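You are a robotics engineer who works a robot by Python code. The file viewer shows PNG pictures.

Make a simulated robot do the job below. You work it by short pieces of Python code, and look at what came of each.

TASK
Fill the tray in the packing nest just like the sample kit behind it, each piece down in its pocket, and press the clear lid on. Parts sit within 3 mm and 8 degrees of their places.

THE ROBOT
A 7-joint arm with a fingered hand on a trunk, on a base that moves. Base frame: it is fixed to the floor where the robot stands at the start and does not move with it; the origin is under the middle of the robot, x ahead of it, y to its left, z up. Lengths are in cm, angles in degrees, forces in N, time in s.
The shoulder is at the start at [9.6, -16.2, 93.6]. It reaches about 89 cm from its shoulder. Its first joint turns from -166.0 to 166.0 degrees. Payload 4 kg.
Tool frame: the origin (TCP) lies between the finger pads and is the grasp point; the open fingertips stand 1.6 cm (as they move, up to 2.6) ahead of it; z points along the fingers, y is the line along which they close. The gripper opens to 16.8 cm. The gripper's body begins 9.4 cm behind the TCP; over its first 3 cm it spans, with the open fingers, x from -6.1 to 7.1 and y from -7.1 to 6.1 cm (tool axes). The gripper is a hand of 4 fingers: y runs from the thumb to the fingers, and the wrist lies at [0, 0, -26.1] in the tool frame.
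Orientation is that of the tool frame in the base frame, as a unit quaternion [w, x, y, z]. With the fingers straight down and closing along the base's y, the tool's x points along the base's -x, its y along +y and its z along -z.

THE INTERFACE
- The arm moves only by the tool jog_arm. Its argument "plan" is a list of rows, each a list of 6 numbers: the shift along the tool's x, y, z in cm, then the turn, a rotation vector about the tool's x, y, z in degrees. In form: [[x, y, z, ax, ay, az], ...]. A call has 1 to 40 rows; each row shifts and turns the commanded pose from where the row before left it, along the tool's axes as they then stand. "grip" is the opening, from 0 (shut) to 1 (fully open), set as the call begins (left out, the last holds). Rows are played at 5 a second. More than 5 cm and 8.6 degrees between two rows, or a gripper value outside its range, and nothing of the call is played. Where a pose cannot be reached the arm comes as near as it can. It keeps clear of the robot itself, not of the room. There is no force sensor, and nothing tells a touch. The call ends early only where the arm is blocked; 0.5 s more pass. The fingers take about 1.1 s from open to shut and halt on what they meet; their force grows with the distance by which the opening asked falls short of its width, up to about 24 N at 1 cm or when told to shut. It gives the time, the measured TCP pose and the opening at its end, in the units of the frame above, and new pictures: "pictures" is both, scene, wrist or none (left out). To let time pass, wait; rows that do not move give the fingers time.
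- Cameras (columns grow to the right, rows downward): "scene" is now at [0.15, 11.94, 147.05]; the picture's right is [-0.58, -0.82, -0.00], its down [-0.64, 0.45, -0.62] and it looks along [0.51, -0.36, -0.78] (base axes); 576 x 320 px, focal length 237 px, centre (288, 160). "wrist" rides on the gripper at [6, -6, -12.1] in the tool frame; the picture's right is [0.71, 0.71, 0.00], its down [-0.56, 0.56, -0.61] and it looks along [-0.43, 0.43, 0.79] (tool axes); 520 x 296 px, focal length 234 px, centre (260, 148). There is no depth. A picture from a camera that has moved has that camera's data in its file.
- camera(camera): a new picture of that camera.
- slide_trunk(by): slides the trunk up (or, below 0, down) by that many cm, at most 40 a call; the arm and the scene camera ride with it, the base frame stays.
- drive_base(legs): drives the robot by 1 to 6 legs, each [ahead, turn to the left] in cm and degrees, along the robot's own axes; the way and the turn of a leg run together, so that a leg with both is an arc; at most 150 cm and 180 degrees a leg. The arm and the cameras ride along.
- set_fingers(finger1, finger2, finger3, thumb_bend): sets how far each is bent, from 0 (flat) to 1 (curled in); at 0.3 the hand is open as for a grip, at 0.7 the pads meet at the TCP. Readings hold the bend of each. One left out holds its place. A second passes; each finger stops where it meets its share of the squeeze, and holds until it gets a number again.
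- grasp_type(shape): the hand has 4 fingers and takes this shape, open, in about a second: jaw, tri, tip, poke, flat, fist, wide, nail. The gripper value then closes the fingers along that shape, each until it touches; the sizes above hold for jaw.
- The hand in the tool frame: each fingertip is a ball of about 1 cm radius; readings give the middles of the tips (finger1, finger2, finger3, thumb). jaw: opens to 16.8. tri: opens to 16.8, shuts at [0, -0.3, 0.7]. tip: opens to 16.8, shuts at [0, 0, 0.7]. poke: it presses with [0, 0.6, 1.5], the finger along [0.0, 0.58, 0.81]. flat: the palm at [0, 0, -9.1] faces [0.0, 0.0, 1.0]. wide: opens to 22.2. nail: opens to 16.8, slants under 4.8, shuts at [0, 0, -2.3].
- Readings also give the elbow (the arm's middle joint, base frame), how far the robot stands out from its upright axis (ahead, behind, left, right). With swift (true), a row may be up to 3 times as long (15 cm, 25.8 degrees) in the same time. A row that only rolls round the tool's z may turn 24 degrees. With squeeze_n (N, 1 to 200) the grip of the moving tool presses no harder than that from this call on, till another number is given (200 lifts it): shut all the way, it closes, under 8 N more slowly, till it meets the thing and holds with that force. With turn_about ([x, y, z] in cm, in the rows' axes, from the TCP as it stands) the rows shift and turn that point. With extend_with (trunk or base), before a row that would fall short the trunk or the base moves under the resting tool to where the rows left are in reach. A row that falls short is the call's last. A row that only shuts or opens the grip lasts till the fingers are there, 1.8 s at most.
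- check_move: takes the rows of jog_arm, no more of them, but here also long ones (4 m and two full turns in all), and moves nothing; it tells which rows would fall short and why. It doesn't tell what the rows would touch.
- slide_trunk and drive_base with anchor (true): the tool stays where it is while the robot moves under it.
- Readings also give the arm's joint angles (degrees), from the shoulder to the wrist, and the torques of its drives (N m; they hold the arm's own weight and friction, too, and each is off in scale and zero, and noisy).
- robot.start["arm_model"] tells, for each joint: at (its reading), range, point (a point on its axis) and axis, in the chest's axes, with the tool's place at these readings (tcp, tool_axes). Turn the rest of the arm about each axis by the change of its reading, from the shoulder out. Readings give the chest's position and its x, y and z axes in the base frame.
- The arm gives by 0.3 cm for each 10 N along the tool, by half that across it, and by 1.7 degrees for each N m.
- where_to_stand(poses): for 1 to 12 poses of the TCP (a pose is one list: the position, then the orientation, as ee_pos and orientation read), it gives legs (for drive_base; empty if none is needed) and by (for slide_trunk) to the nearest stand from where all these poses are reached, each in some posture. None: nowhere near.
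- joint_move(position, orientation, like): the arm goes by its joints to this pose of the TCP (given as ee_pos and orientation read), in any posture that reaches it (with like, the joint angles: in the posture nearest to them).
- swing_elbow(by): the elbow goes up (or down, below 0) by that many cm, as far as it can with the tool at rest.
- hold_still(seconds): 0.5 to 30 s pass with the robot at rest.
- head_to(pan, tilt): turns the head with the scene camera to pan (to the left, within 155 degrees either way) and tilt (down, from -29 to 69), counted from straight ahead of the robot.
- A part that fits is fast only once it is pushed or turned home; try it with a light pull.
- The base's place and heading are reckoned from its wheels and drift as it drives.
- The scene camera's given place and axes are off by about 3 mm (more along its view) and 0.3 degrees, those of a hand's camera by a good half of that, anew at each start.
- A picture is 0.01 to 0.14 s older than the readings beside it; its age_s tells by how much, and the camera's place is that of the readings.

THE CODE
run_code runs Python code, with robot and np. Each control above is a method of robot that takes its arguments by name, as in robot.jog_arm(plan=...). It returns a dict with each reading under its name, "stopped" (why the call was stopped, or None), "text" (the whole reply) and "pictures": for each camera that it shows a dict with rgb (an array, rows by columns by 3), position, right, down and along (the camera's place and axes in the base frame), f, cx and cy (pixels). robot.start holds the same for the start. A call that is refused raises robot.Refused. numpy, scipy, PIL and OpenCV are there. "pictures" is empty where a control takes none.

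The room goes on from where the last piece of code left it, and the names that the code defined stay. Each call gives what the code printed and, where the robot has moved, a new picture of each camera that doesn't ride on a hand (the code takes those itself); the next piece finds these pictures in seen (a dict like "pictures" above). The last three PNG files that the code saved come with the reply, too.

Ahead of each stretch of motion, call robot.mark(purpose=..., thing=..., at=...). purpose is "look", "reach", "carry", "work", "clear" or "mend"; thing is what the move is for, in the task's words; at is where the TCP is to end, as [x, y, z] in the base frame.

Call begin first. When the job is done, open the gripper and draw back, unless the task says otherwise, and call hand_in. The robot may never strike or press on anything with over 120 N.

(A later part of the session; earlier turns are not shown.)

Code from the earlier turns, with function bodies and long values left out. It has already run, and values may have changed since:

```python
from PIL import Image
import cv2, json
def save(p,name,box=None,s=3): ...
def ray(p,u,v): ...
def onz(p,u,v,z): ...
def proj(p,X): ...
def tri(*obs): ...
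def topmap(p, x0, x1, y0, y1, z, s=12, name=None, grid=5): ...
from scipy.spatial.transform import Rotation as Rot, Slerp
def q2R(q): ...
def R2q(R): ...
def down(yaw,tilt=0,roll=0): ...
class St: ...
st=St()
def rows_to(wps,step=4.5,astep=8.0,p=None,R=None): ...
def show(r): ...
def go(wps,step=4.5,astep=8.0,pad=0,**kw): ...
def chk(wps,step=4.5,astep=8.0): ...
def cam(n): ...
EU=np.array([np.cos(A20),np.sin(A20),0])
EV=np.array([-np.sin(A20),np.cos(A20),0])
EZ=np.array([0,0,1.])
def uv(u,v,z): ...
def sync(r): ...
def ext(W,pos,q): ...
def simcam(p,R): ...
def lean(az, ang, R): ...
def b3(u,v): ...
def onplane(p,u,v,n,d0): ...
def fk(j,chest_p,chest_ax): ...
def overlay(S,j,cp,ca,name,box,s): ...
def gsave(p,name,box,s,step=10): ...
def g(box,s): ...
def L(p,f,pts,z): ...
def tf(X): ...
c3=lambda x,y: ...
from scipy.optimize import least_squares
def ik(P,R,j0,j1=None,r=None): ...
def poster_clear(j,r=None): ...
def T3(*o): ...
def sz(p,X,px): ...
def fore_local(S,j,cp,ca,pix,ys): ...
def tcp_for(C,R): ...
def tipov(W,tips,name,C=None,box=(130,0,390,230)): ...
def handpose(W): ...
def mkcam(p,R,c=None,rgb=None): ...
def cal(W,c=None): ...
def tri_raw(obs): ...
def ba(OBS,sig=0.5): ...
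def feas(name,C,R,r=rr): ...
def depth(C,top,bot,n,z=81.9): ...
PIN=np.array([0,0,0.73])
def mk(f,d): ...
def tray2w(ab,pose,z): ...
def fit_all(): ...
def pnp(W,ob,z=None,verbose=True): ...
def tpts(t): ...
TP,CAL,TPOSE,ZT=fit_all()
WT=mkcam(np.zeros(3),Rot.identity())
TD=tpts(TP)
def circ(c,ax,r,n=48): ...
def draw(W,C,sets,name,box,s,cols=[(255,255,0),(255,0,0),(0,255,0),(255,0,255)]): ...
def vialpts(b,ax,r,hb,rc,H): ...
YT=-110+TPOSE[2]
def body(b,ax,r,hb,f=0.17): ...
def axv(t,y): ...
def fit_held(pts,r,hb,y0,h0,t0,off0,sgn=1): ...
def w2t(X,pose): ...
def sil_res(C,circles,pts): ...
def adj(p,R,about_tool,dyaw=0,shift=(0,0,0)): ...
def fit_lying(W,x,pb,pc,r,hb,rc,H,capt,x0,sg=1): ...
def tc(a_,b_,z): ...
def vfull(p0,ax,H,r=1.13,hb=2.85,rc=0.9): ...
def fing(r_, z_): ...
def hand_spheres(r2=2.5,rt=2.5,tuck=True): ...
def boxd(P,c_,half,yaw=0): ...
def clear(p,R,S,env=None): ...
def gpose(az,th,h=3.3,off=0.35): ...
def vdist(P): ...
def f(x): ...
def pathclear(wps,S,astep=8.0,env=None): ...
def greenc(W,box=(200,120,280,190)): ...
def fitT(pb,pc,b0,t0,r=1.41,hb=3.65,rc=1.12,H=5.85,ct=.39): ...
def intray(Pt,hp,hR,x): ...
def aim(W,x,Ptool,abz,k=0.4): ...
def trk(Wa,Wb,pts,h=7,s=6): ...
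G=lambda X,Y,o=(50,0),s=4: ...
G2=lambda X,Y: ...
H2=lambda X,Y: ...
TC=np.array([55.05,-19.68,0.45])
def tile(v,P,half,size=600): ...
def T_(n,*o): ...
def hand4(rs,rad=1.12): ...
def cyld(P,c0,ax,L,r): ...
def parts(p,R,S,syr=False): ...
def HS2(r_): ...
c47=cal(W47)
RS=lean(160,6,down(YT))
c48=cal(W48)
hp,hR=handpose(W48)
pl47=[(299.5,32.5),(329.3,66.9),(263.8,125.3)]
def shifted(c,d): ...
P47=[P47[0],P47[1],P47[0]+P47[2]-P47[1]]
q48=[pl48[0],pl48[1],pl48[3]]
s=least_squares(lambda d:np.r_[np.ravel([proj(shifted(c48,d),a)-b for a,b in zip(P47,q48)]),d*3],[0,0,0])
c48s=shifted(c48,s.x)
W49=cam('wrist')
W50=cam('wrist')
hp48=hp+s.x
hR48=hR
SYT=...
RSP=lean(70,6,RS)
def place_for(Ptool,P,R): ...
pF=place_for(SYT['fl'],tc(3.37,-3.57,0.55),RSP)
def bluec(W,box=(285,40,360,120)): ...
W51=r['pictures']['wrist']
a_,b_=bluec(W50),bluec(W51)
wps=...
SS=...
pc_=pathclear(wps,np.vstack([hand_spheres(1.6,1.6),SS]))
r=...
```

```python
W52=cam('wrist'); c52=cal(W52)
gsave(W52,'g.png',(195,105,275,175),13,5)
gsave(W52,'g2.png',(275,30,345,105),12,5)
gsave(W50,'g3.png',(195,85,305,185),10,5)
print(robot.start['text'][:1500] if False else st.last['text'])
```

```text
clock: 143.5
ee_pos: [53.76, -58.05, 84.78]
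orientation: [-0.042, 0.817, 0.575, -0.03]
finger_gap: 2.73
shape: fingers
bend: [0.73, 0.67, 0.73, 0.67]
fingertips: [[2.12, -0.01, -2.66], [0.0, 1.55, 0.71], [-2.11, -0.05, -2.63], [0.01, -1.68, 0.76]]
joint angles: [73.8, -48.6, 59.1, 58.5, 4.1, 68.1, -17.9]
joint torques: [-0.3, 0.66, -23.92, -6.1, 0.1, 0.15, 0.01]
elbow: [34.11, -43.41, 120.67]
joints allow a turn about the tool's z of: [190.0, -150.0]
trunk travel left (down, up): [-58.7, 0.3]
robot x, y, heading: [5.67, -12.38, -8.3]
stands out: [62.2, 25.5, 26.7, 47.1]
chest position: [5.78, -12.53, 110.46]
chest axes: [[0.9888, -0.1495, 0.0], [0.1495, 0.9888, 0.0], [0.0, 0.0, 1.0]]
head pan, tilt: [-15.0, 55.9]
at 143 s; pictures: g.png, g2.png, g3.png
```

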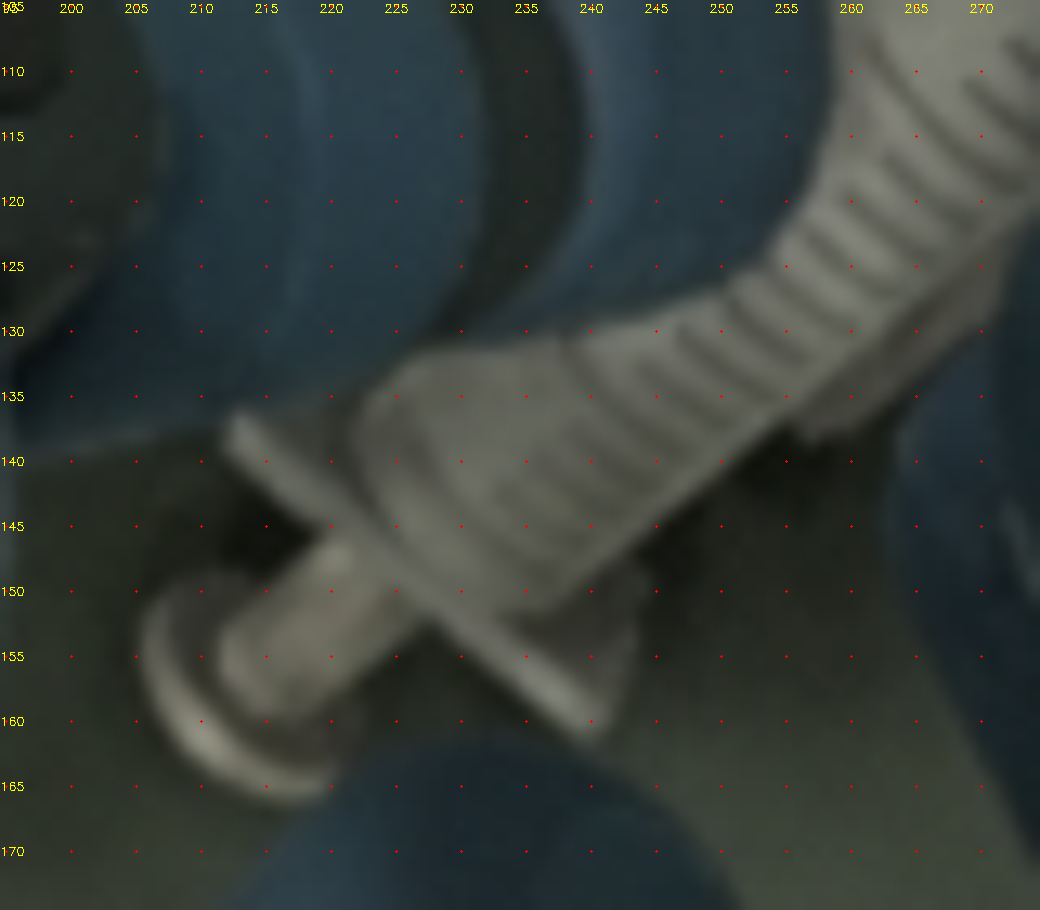

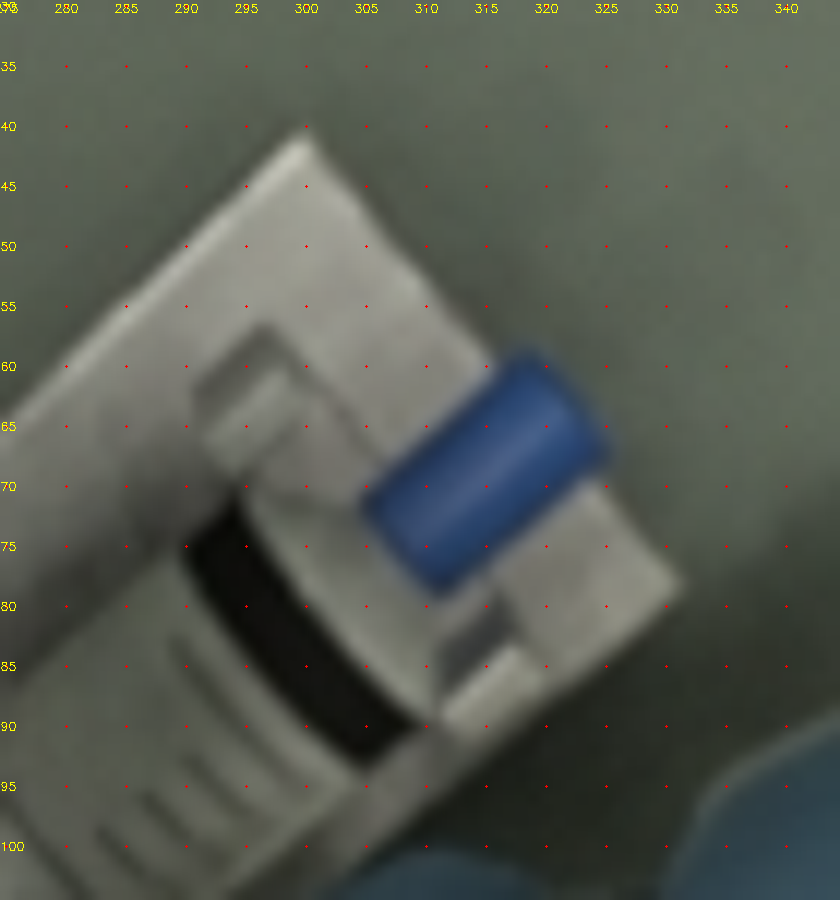

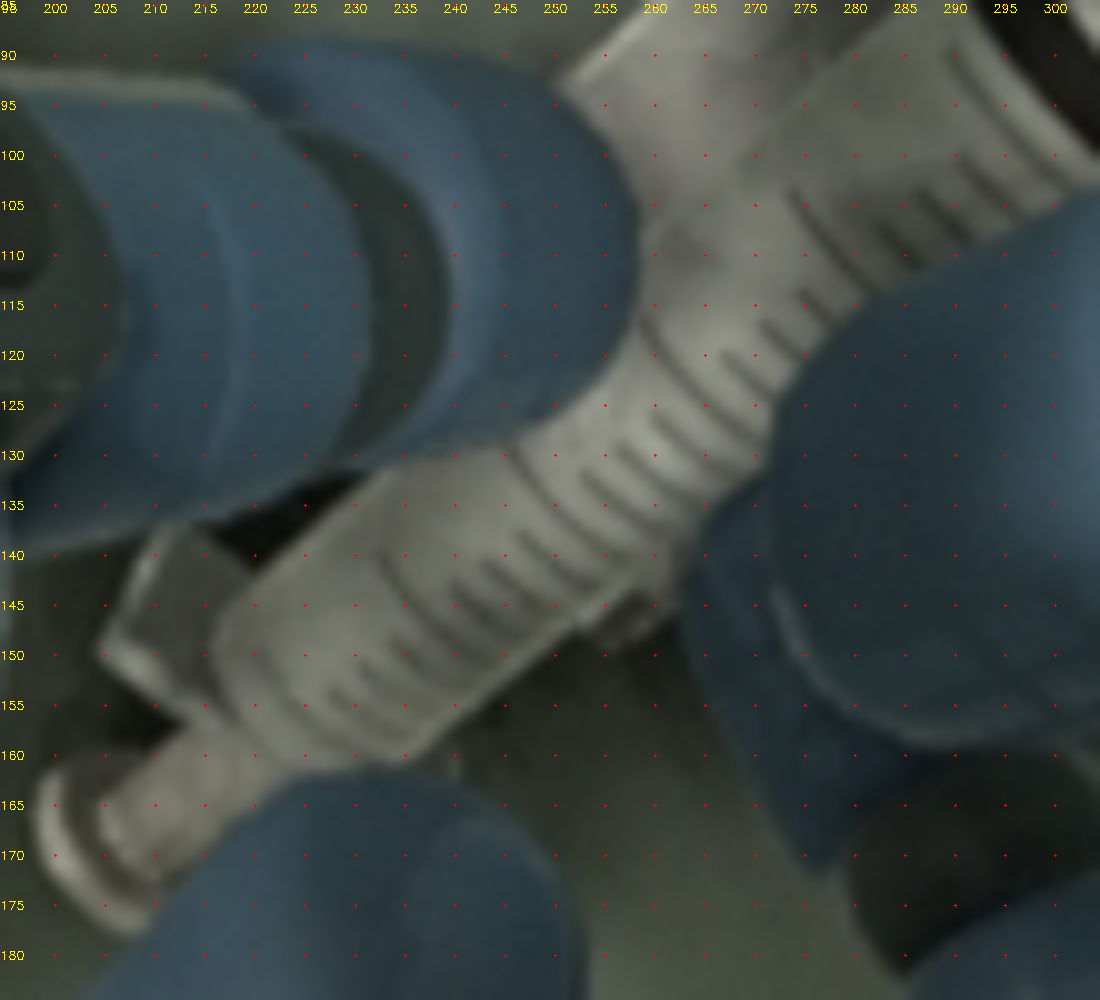

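```python
P47b=[onz(c47,*a,80.4) for a in pl47]
q52=[(299.9,40.6),(331.8,78.2),(256.7,138.9)]
s2=least_squares(lambda d:np.r_[np.ravel([proj(shifted(c52,d),a)-b for a,b in zip(P47b,q52)]),d*3],[0,0,0]); print(tf(s2.x),s2.fun.round(1)); c52s=shifted(c52,s2.x)
def lin_res(C,A,B,r,pts):
    out=[]
    for q in pts:
        o,d=ray(C,*q); n=np.cross(d,B-A); n/=np.linalg.norm(n); out.append(abs((A-o)@n)-r)
    return np.array(out)
def axis(y): return uv(y[0],-31,y[2]),uv(y[1],-40,y[2])
p48=[(222,144.3),(230,137),(240,128),(291.3,83),(240,160.3),(250,152.3)]
p47=[(234,119),(240,113),(250,103.3),(290.7,66),(247,135.5),(255,128),(305.3,81.8)]
s3=least_squares(lambda y:np.r_[lin_res(c48s,*axis(y),y[3],p48),lin_res(c47,*axis(y),y[3],p47)],[70.25,70.3,81.8,.78]); print(s3.x.round(2),s3.fun.round(2))
for z in (81.6,81.85): print(z,[tf(onz(c52s,*q,z+dz)) for q,dz in (((322.3,62.5),0),((307.8,75.3),0),((212,137.8),.8),((240,160.7),.8))])
hp,hR=handpose(W52); print('pinch now',tf(hp+s2.x+hR.apply(PIN)),tf(hp-st.p))
t=np.linspace(0,1,2)
def sph(c,r): 
    o=np.array(WT['position']); d=(c-o); D=np.linalg.norm(d); return circ(c-d/D*r*r/D,d,r*np.sqrt(1-r*r/D/D))
draw(W50,WT,[sph(np.array([0,1.55,.71]),1.0),sph(np.array([0,-1.68,.76]),1.0)],'g.png',(195,75,305,185),9)
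```

```text
[ 0.12  0.19 -0.22] [-0.8 -0.5 -0.4  0.2  1.6  0.3  0.5  0.4 -0.6]
[70.25 70.3  82.    0.86] [-0.01  0.    0.01 -0.   -0.   -0.01  0.02  0.03  0.03 -0.08  0.05  0.02
 -0.07]
81.6 [array([ 70.29, -30.72,  81.6 ]), array([ 70.31, -31.89,  81.6 ]), array([ 68.89, -39.92,  82.4 ]), array([ 71.78, -39.9 ,  82.4 ])]
81.85 [array([ 70.22, -30.71,  81.85]), array([ 70.24, -31.86,  81.85]), array([ 68.84, -39.75,  82.65]), array([ 71.68, -39.74,  82.65])]
pinch now [ 70.4  -36.05  83.82] [ 0.02 -0.18 -0.07]
at 143 s; pictures: g.png
```

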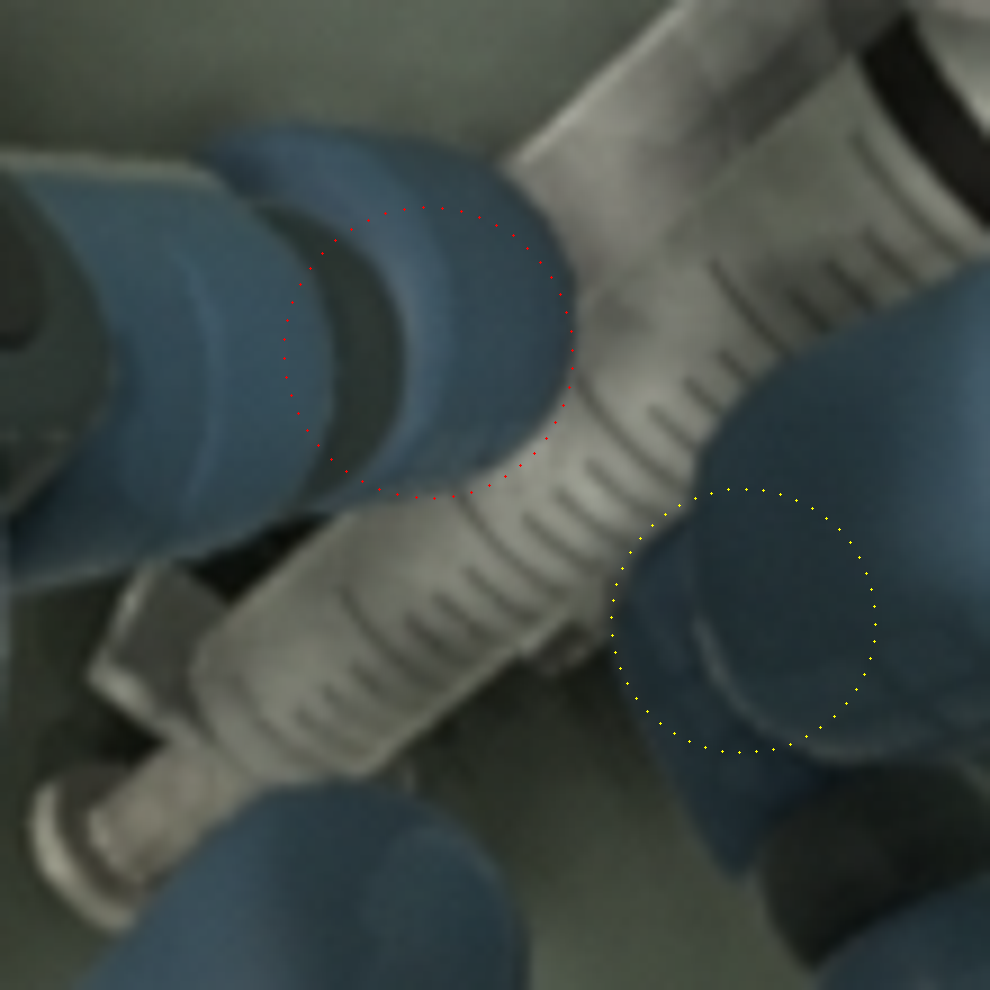

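```python
pS2=st.p+uv(-0.08,0.05,-2.25)
robot.mark(purpose='mend',thing='syringe',at=[float(x_) for x_ in pS2])
r=robot.set_fingers(finger2=0.64,thumb_bend=0.64); show(r)
r=go([(pS2,RS,1.2)]); W53=cam('wrist'); c53=cal(W53); hp,hR=handpose(W53); print(tf(hp+hR.apply(PIN)))
gsave(W53,'g.png',(170,30,370,210),5)
```

```text
t 144.6 pos [53.77, -58.07, 84.82] dpos [ 0.01 -0.13 -0.  ] drot [-0.   0.  -0.2] gap 3.04 stopped None
  joints [73.9, -48.6, 59.1, 58.4, 4.0, 68.2, -17.9] tq [-0.27, 0.24, -22.66, -6.01, 0.03, 0.16, -0.01] tips [[2.12, -0.01, -2.66], [0.01, 2.07, 0.7], [-2.11, -0.05, -2.63], [0.03, -2.19, 0.76]] bend [0.73, 0.65, 0.73, 0.64]
t 145.4 pos [53.75, -57.85, 82.54] dpos [ 0.05  0.01 -0.03] drot [-0.   0.  -0.1] gap 3.03 stopped None
  joints [73.7, -48.4, 61.3, 59.0, 3.6, 65.4, -17.4] tq [0.06, -0.44, -23.1, -5.74, -0.04, 0.1, 0.04] tips [[2.12, -0.01, -2.66], [-0.05, 2.21, 0.72], [-2.11, -0.05, -2.63], [0.03, -2.19, 0.76]] bend [0.73, 0.64, 0.73, 0.64]
[ 70.22 -36.06  81.83]
at 145 s; pictures: scene, g.png
```

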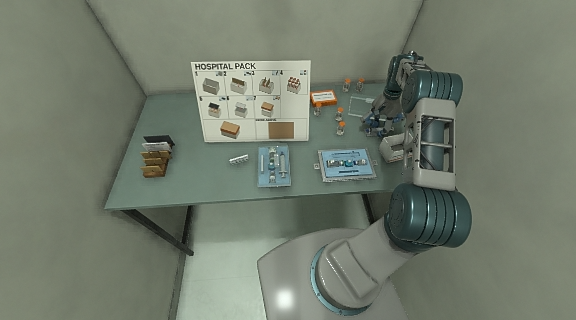

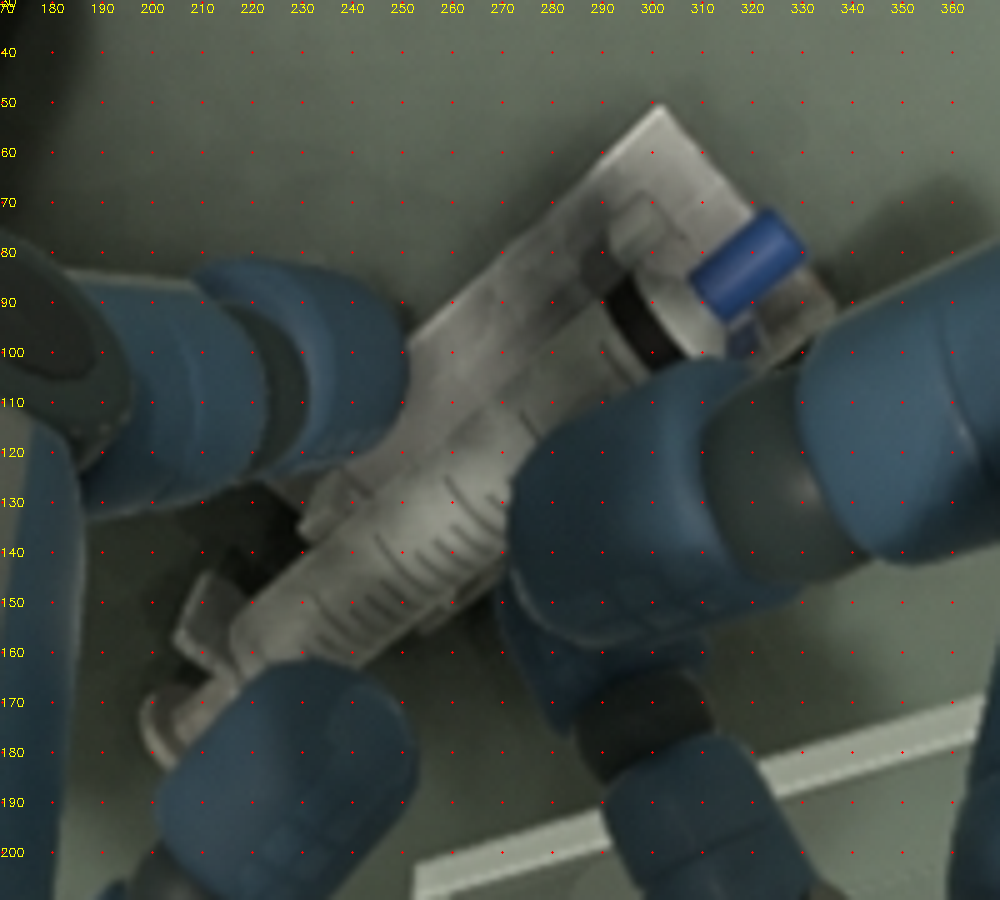

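```python
r=robot.set_fingers(finger2=0.695,thumb_bend=0.685); show(r)
r=robot.jog_arm(plan=[[0]*6]*2); show(r)
W54=cam('wrist'); gsave(W54,'g.png',(170,30,370,210),5); print(bluec(W53),bluec(W54))
```

```text
t 146.7 pos [53.76, -57.86, 82.58] dpos [0.06 0.   0.01] drot [-0.   0.  -0.2] gap 2.63 stopped None
  joints [73.7, -48.5, 61.2, 59.1, 3.5, 65.4, -17.4] tq [-0.1, 0.07, -22.89, -5.78, 0.0, 0.1, -0.02] tips [[2.12, -0.01, -2.66], [-0.02, 1.94, 0.84], [-2.11, -0.05, -2.63], [-0.01, -1.41, 0.63]] bend [0.73, 0.65, 0.73, 0.68]
t 147.2 pos [53.67, -58.01, 82.71] dpos [-0.03 -0.15  0.14] drot [-0.   0.  -0.2] gap 2.64 stopped None
  joints [73.8, -48.5, 61.2, 59.1, 3.5, 65.4, -17.4] tq [-0.65, 0.11, -22.5, -6.24, -0.03, -0.1, -0.01] tips [[2.12, -0.01, -2.66], [0.01, 1.91, 0.88], [-2.11, -0.05, -2.63], [-0.01, -1.22, 0.68]] bend [0.73, 0.65, 0.73, 0.68]
(array([319.06521739,  82.8423913 ]), np.int64(184)) (array([319.50555556,  82.95      ]), np.int64(180))
at 147 s; pictures: scene, g.png
```

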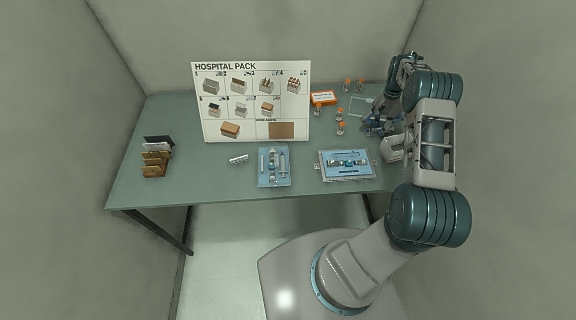

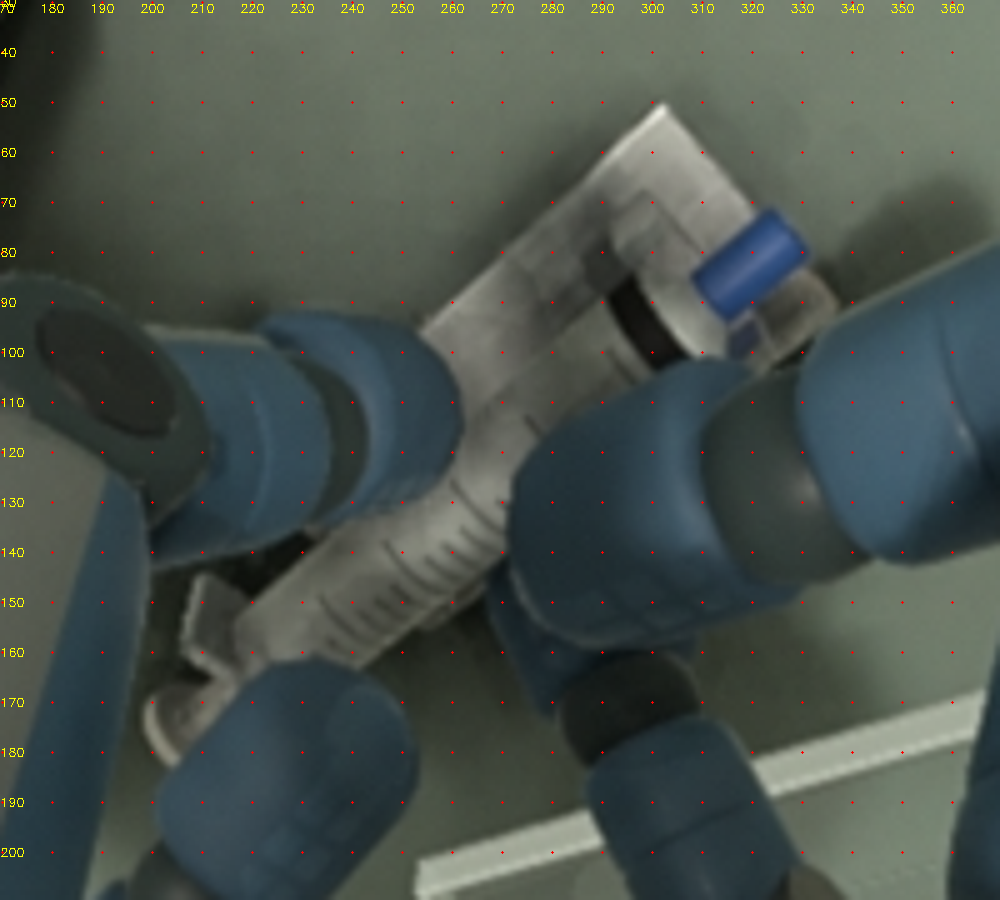

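```python
robot.mark(purpose='carry',thing='syringe',at=[float(x_) for x_ in pF])
r=go([(st.p+[0,0,1.8],RS,0.6)]); W55=cam('wrist'); gsave(W55,'g.png',(170,30,370,210),5); print(bluec(W54),bluec(W55))
```

```text
t 148.1 pos [53.75, -57.87, 84.51] dpos [ 0.05 -0.01  0.14] drot [-0.   0.  -0.2] gap 2.58 stopped None
  joints [73.3, -48.0, 59.2, 59.0, 3.9, 67.4, -17.9] tq [-0.17, 0.11, -22.14, -5.79, 0.09, 0.21, 0.0] tips [[2.12, -0.01, -2.66], [-0.02, 2.04, 0.88], [-2.11, -0.05, -2.63], [0.02, -1.18, 0.74]] bend [0.73, 0.64, 0.73, 0.68]
(array([319.50555556,  82.95      ]), np.int64(180)) (array([320.01538462,  83.83589744]), np.int64(195))
at 148 s; pictures: scene, g.png
```

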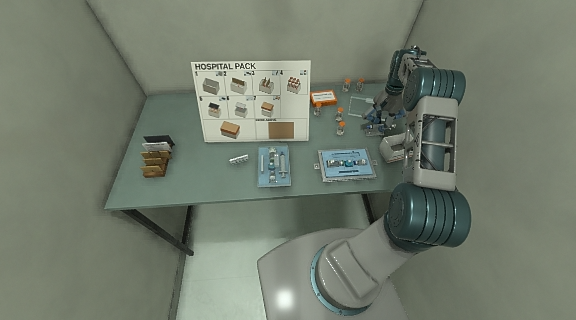

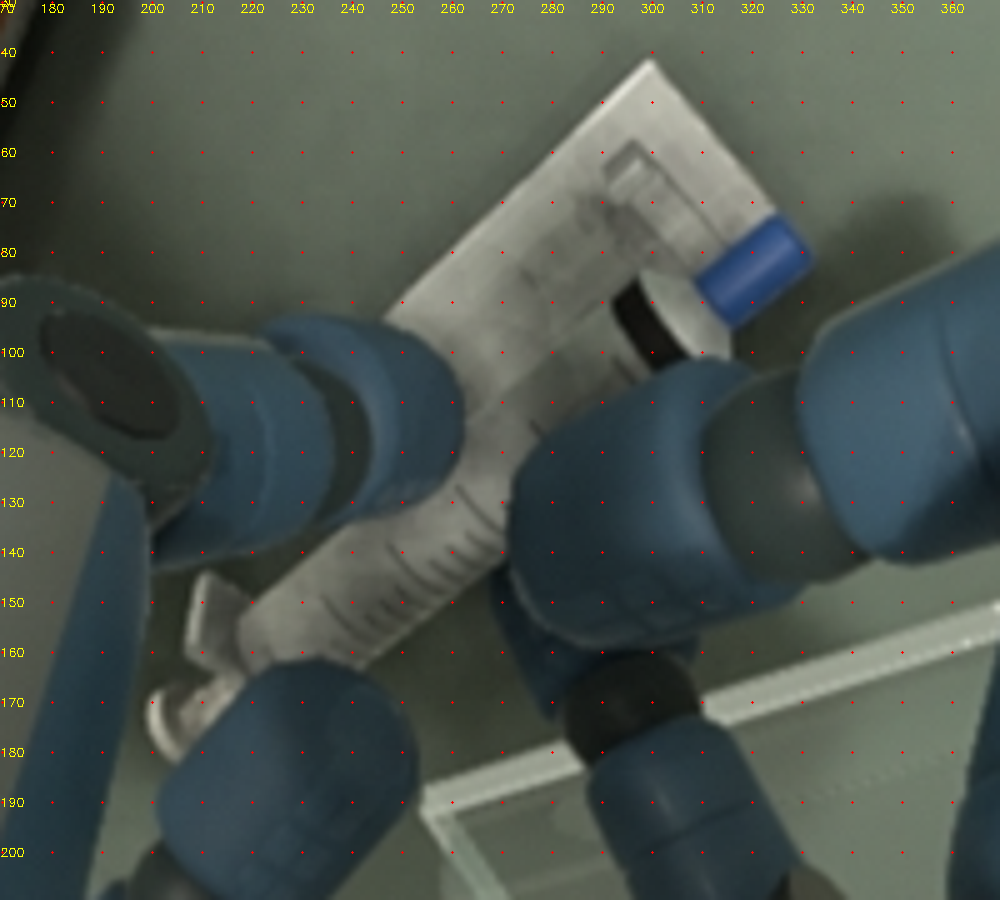

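```python
gsave(W55,'g.png',(190,115,275,190),12,5)
gsave(W55,'g2.png',(275,60,345,115),13,5)
gsave(W53,'g3.png',(190,115,275,190),12,5)
```

```text
at 148 s; pictures: g.png, g2.png, g3.png
```

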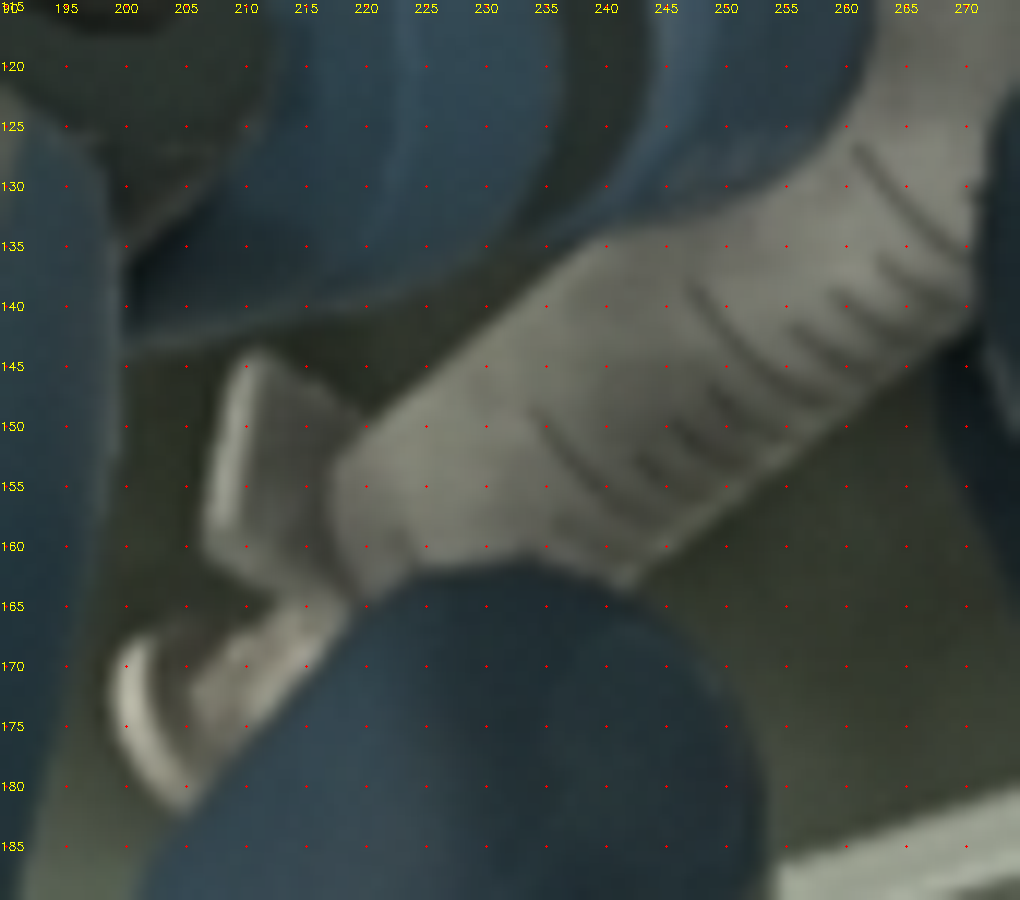

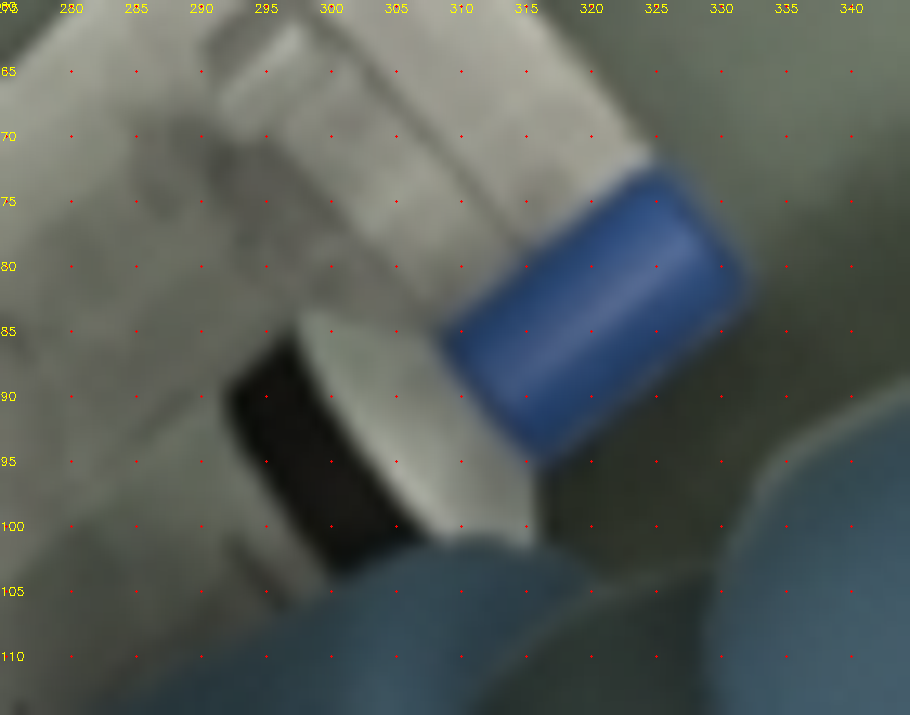

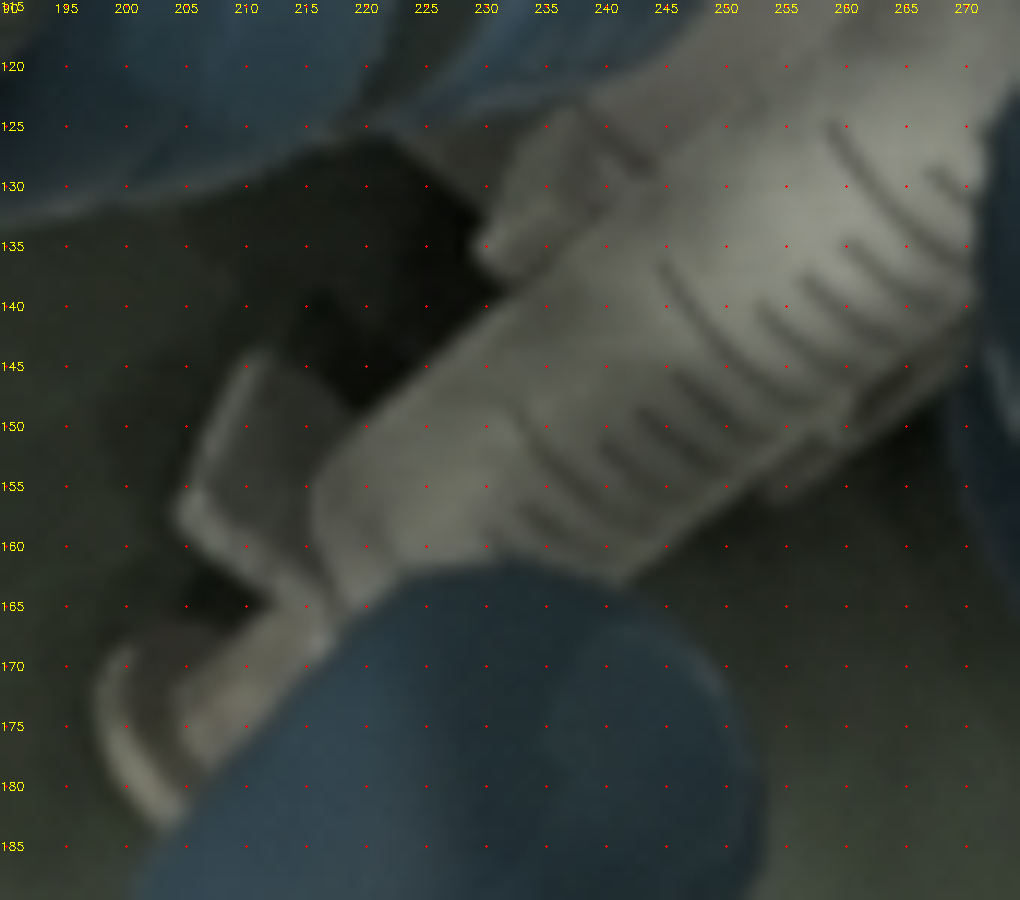

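```python
OB={'47':(c47,{'tipE':(320.2,52.3),'tipB':(307.5,64.5),'fnt':(220.8,125),'fnb':(225.3,117.3),'fft':(246.8,146.3),'ffb':(250.3,136.3)},p47,pl47[:3]),
    '48':(c48,{'tipE':(328.5,69.2),'tipB':(312.3,83.3),'fnt':(206.8,151.2),'fnb':(212.3,138.8)},p48,None),
    '53':(c53,{'tipE':(327.3,75.3),'tipB':(311,89.8),'fnt':(204.4,157.3),'fnb':(210.5,143.7)},[(220,149),(230,141),(245,160),(255,152.5)],None)}
def smodel(d): w,h,r_,Le,Lb=d; return {'tipE':[Le,0,0],'tipB':[Lb,0,0],'fnt':[0,-w,h],'fnb':[0,-w,-h],'fft':[0,w,h],'ffb':[0,w,-h]}
def sres(C,O,M,d,ob,sil):
    m=smodel(d); return np.r_[np.ravel([proj(C,O+M@np.array(m[k]))-q for k,q in ob.items()])/.5,lin_res(C,O,O+9*M[:,0],d[2],sil)/.03]
def frame(ex,ey,ez,yaw,pitch,roll): # yaw: tip toward far side, pitch: tip up, roll: near wing up
    M=np.array([ex,ey,ez]).T; a=Rot.from_euler('ZYX',[yaw,-pitch,-roll],degrees=True).as_matrix(); return M@a
ob55={'tipE':(329.0,76.3),'tipB':(312.2,90.5),'fnt':(207.0,160),'fnb':(210.2,143.6)}; sil55=[(221,149),(230,141.2),(238,134.3),(245,160.3),(255,152.6),(265,145),(291.6,89.5),(297,84.5)]
pl53=[(301.7,50.3)]
def f(y):
    d=y[:5]; O=uv(*y[5:8]); M=frame(EV,EU,EZ,y[8],0,y[9]); o=[]
    o+=[sres(c47,O,M,d,*OB['47'][1:3]),sres(shifted(c48,y[10:13]),O,M,d,*OB['48'][1:3]),sres(shifted(c53,y[13:16]),O+y[22]*EU,frame(EV,EU,EZ,y[8],0,y[23]),d,*OB['53'][1:3])]
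    o+=[np.ravel([proj(shifted(c48,y[10:13]),a)-b for a,b in zip(P47,q48)])/.6,(proj(shifted(c53,y[13:16]),P47[0])-pl53[0])/.6,y[10:16]/.12,[(y[22]+.05)/.05,y[23]/3,y[9]/2]]
    Oh=y[16:19]; Mh=frame([1,0,0],[0,1,0],[0,0,-1],*y[19:22])
    cp=Oh-Oh[0]/Mh[0,0]*Mh[:,0]
    o+=[sres(WT,Oh,Mh,d,ob55,sil55),[(cp[1]-.43)/.07,(cp[2]-.8)/.2,y[19]/1.5,y[20]/2]]
    return np.concatenate(o)
y0=[1.45,.8,.82,9.2,8.05,70.3,-39.9,81.85,-.5,0,0,0,0,0,0,0,-3.8,.4,.8,0,0,0,0,0]
s=least_squares(f,y0,loss='soft_l1'); sd=np.sqrt(np.diag(np.linalg.inv(s.jac.T@s.jac)))
print('dims',s.x[:5].round(2),'rest',s.x[5:10].round(2),'shifts',s.x[10:16].round(2),s.x[22:].round(2)); print('held',s.x[16:22].round(2),sd[16:22].round(2)); print(np.abs(s.fun).max(), s.fun.round(1))
SD=s.x[:5].copy(); Oh=s.x[16:19].copy(); Mh=frame([1,0,0],[0,1,0],[0,0,-1],*s.x[19:22])
print('wing dir in world now',tf(RS.apply(Mh[:,1])),'axis',tf(RS.apply(Mh[:,0])))
```

```text
dims [1.48 0.85 0.88 9.31 8.13] rest [ 70.4  -40.06  81.64  -0.6   -0.44] shifts [ 0.1   0.09 -0.03  0.02  0.12  0.02] [-0.04  0.05]
held [-4.11  0.25  1.12  0.45  0.47  4.54] [0.16 0.1  0.22 0.64 1.34 1.75]
3.6338876508482296 [ 0.5  0.1 -0.2  0.1  0.6  0.3 -0.1 -2.3  0.7  0.6 -1.7  0.6  0.6  0.9
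  0.7 -3.6  1.7  1.  -1.3  0.7  0.2 -0.1  0.1 -0.3  0.3  0.9 -0.2 -0.3
  0.   0.1 -1.1  0.2  0.3  0.2  0.5 -0.6 -0.7 -0.1 -0.   0.   0.3  0.8
 -0.7 -0.4  0.3  0.1 -0.5 -0.4  0.5  1.2  1.7  0.6 -0.3  0.8  0.8 -0.3
  0.2  1.   0.2  0.2  0.  -0.2  0.1  1.3  0.3 -0.1  0.5 -0.5 -0.5  0.2
 -0.1  0.2  0.3 -0.1 -0.2 -0.1 -1.1 -0.4 -2.1  1.4  0.3  0.2]
wing dir in world now [ 0.98  0.   -0.18] axis [0.   1.   0.01]
at 148 s; pictures: none, as the robot has not moved
```

```python
def HS3(r2,rt): 
    S=hand_spheres(r2,rt); S[S[:,3]==1.17,3]=1.07; return S
Oh=np.array([-4.07,0.30,1.06])
for roll in (0,-2):
    RSP=lean(70,4,lean(160,roll,down(YT+0.4)))
    pF=place_for(Oh,tc(3.42,-3.6,0.62),RSP); print(roll,'final pinch',w2t(pF+RSP.apply(PIN),[*TC,0]),parts(pF,RSP,HS3(2.04,1.18)),parts(pF,RSP,HS3(2.6,1.6)),tf(RSP.apply(Mh[:,0])),tf(RSP.apply(Mh[:,1])))
RSP=lean(70,4,lean(160,0,down(YT+0.4))); pF=place_for(Oh,tc(3.42,-3.6,0.62),RSP)
wps=[(tcp_for(uv(70,-35,87.6),RS),RS,2.2),(tcp_for(uv(67,-27.5,88.4),RS),RS,3),(pF+[0,0,3.4],RSP,3),(pF+[0,0,1.1],RSP,1.2)]
pc_=pathclear(wps,np.vstack([hand_spheres(2.0,1.2),SS])); print({k:min(v) for k,v in pc_.items()})
if min(pc_['carton'])>0.8 and min(pc_['ov1'])>0.8:
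    r=go(wps,pad=1); W56=cam('wrist'); print(bluec(W56))
    Image.fromarray(W56['rgb']).resize((1040,592),Image.BICUBIC).save('w.png')
    gsave(W56,'g.png',(170,30,370,210),5)
```

```text
0 final pinch [[3.09 0.43 1.23]] {'blue': 2.39, 'green': 0.52, 'adapter': 0.29, 'top': 0.17} {'blue': 2.28, 'green': 0.33, 'adapter': 0.11, 'top': 0.17} [-0.01  1.    0.08] [ 1.    0.01 -0.08]
-2 final pinch [[3.08 0.44 1.22]] {'blue': 2.35, 'green': 0.47, 'adapter': 0.19, 'top': 0.12} {'blue': 2.26, 'green': 0.27, 'adapter': -0.01, 'top': 0.1} [-0.01  1.    0.08] [ 1.    0.01 -0.04]
{'table': 2.3, 'nest': 0.9, 'tray': 0.6, 'carton': 2.8, 'wall': 7.6, 'lid': 4.3, 'ov1': 3.5, 'ov2': 7.4}
t 151.1 pos [48.05, -38.1, 84.92] dpos [ 0.01 -0.11  0.01] drot [-0.3  0.   0.1] gap 2.61 stopped None
  joints [92.8, -86.1, 35.3, 101.6, -5.0, 42.7, 7.3] tq [0.17, -0.28, -17.97, -4.87, -0.08, -0.05, 0.03] tips [[2.12, -0.01, -2.66], [-0.02, 2.04, 0.88], [-2.11, -0.05, -2.63], [0.02, -1.18, 0.74]] bend [0.73, 0.64, 0.73, 0.68]
(array([320.37349398,  83.65060241]), np.int64(166))
at 151 s; pictures: scene, w.png, g.png
```

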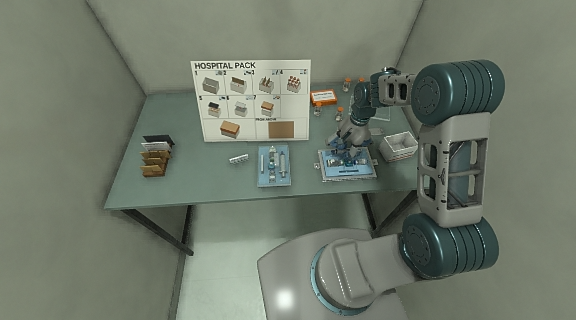

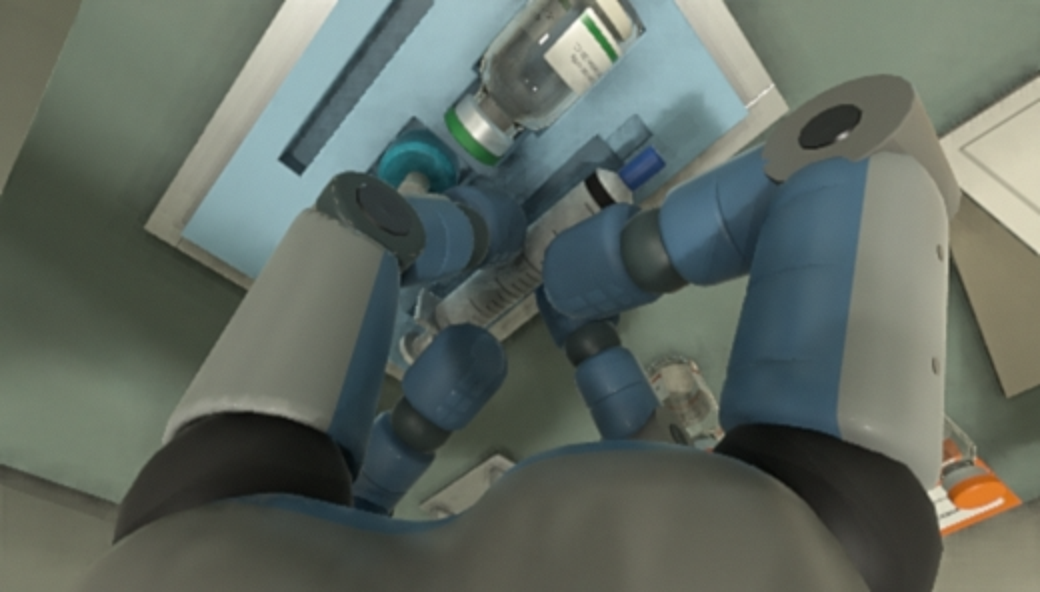

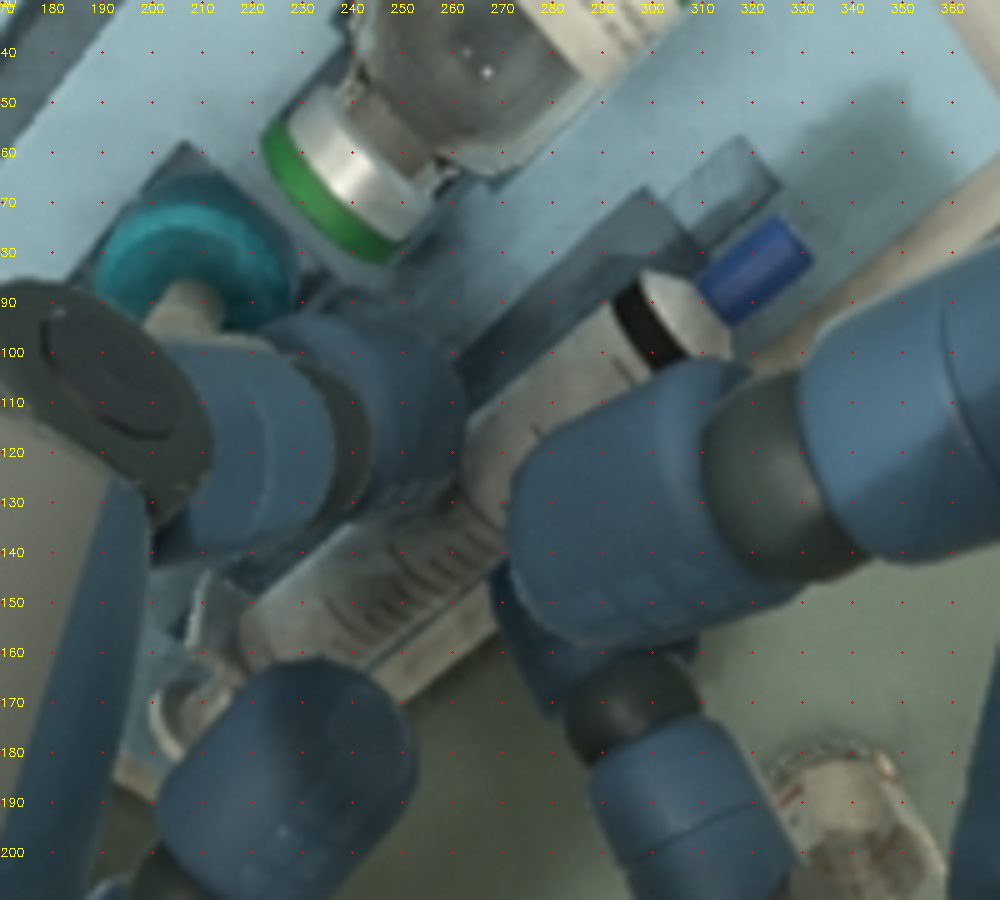

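```python
G5=lambda X,Y:G(X,Y,(170,30),5)
ob={'adLN':G5(186,141),'syLN':G5(645,186),'tipN':G5(741,134),'tipF':G5(782,186),'lfRN':H2(278,158),'lfRF':H2(301,175),'trRN':H2(181,236),'trLF':H2(746,109),'gbF':H2(647,30),'gsN':G5(329,25)}
x=pnp(W56,ob); hp,hR=handpose(W56)
m=smodel(SD); pts=[Oh,Oh+9.27*Mh[:,0],Oh+Mh@np.array(m['fnb']),Oh+Mh@np.array(m['ffb']),Oh-2.05*Mh[:,0],PIN]
print(intray(pts,hp,hR,x), tf(hp-st.p))
c56=cal(W56)
draw(W56,c56,[tray2w(np.array(list(TD.values())),x,ZT+x[3]),[hp+hR.apply(p_) for p_ in pts]],'g.png',(190,40,340,190),7)
```

```text
pose [ 55.11 -19.73   0.49   0.  ] {'lfRN': [0.1, 1.1], 'lfRF': [0.1, 1.1], 'trLF': [1.3, 2.7], 'gsN': [-0.1, -0.9]}
[[ 3.36 -3.7   1.92]
 [ 3.38  5.54  2.6 ]
 [ 1.82 -3.65  1.19]
 [ 4.76 -3.64  0.96]
 [ 3.35 -5.75  1.77]
 [ 3.03  0.33  2.52]] [ 0.01 -0.15  0.19]
at 151 s; pictures: g.png
```

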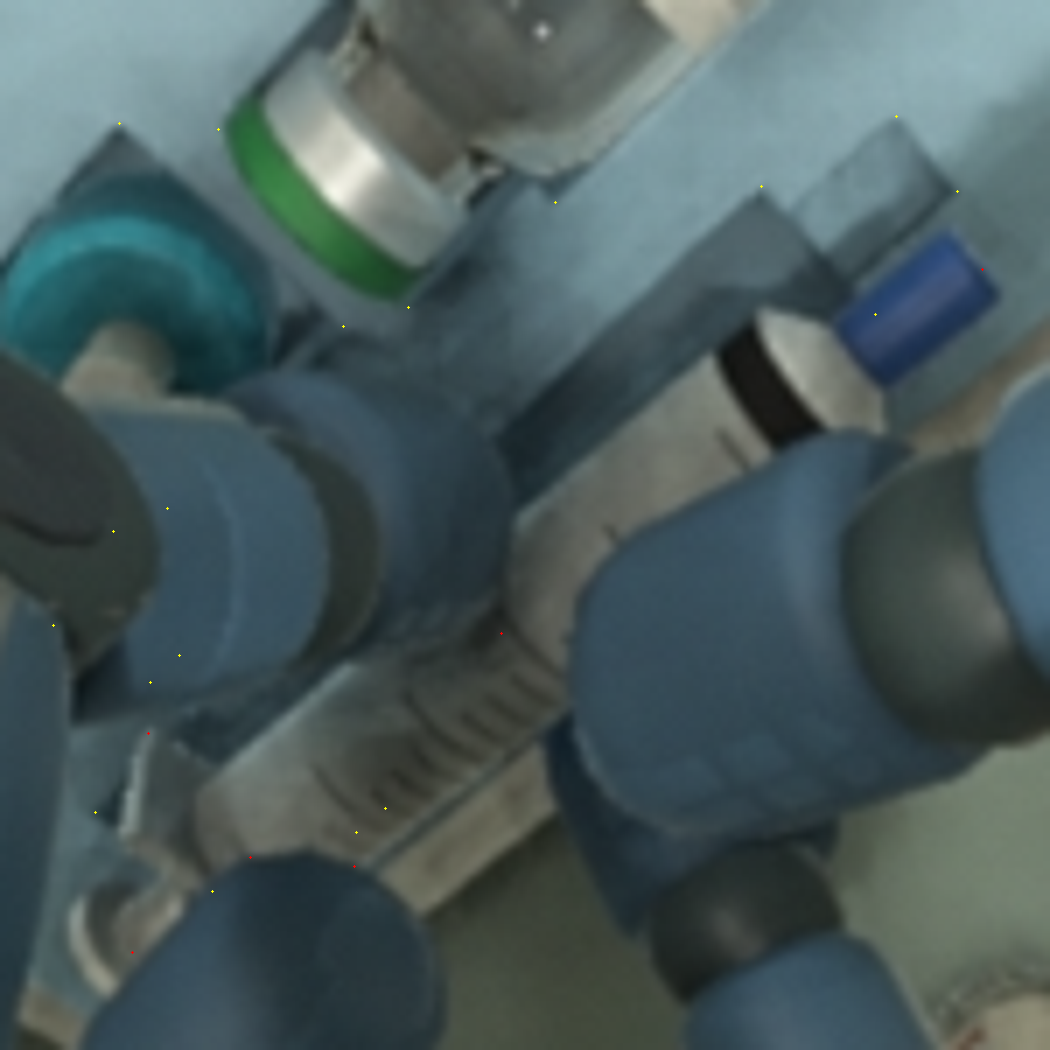

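```python
r=go([(st.p+uv(0.06,0.10,-0.75),RSP)],pad=1); W57=cam('wrist')
def track(Wa,xa,Wb,keys,xb0=None,h=5,sr=5):
    # re-find tray corners of Wa in Wb by warped template matching
    Ca,Cb=cal(Wa),cal(Wb); out={}
    A=cv2.cvtColor(Wa['rgb'],cv2.COLOR_RGB2GRAY).astype(np.float32);B=cv2.cvtColor(Wb['rgb'],cv2.COLOR_RGB2GRAY).astype(np.float32)
    Q=tray2w(np.array([[-5,-8],[5,-8],[5,8],[-5,8.]]),xa,ZT+xa[3]); Hm=cv2.getPerspectiveTransform(proj(Ca,Q).astype(np.float32),proj(Cb,Q).astype(np.float32))
    Aw=cv2.warpPerspective(A,Hm,A.shape[::-1],flags=cv2.INTER_CUBIC); S_=8
    for k,q in keys.items():
        q2=cv2.perspectiveTransform(np.array([[q]],np.float32),Hm)[0,0]
        T=cv2.resize(cv2.getRectSubPix(Aw,(2*h+1,2*h+1),tuple(map(float,q2))),None,fx=S_,fy=S_,interpolation=cv2.INTER_CUBIC)
        I=cv2.resize(cv2.getRectSubPix(B,(2*(h+sr)+1,2*(h+sr)+1),tuple(map(float,q2))),None,fx=S_,fy=S_,interpolation=cv2.INTER_CUBIC)
        R_=cv2.matchTemplate(I,T,cv2.TM_CCOEFF_NORMED); _,mx,_,loc=cv2.minMaxLoc(R_)
        if mx>0.88: out[k]=tuple(q2+np.array(loc)/S_-sr)
    return out
ob57=track(W56,x,W57,ob); print({k:np.round(v,1).tolist() for k,v in ob57.items()})
x=pnp(W57,ob57); hp,hR=handpose(W57); print(intray(pts,hp,hR,x), tf(hp-st.p),bluec(W57))
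draw(W57,cal(W57),[tray2w(np.array(list(TD.values())),x,ZT+x[3]),[hp+hR.apply(p_) for p_ in pts]],'g.png',(190,40,340,190),7)
```

```text
t 151.7 pos [48.23, -37.89, 84.22] dpos [0.1  0.03 0.06] drot [-0.3  0.2  0.1] gap 2.61 stopped None
  joints [92.4, -85.9, 36.4, 101.5, -4.9, 41.7, 7.4] tq [-0.54, 0.1, -17.71, -5.03, -0.1, -0.03, 0.06] tips [[2.12, -0.01, -2.66], [-0.02, 2.04, 0.88], [-2.11, -0.05, -2.63], [0.02, -1.18, 0.74]] bend [0.73, 0.64, 0.73, 0.68]
{'adLN': [201.8, 60.4], 'syLN': [297.9, 69.6], 'tipN': [318.0, 59.4], 'tipF': [326.7, 70.1], 'lfRN': [130.8, 82.2], 'lfRF': [143.1, 90.8], 'trRN': [81.5, 122.1], 'trLF': [375.1, 56.4], 'gbF': [323.6, 15.5], 'gsN': [231.6, 36.2]}
pose [ 5.520e+01 -1.956e+01  5.000e-01 -5.000e-02] {'lfRN': [0.2, 1.1], 'lfRF': [0.1, 1.3], 'trLF': [1.5, 3.2]}
[[ 3.5  -3.59  1.15]
 [ 3.53  5.65  1.82]
 [ 1.96 -3.54  0.42]
 [ 4.91 -3.53  0.18]
 [ 3.5  -5.64  1.  ]
 [ 3.18  0.45  1.74]] [0.18 0.04 0.11] (array([320.43292683,  83.7195122 ]), np.int64(164))
at 152 s; pictures: scene, g.png
```

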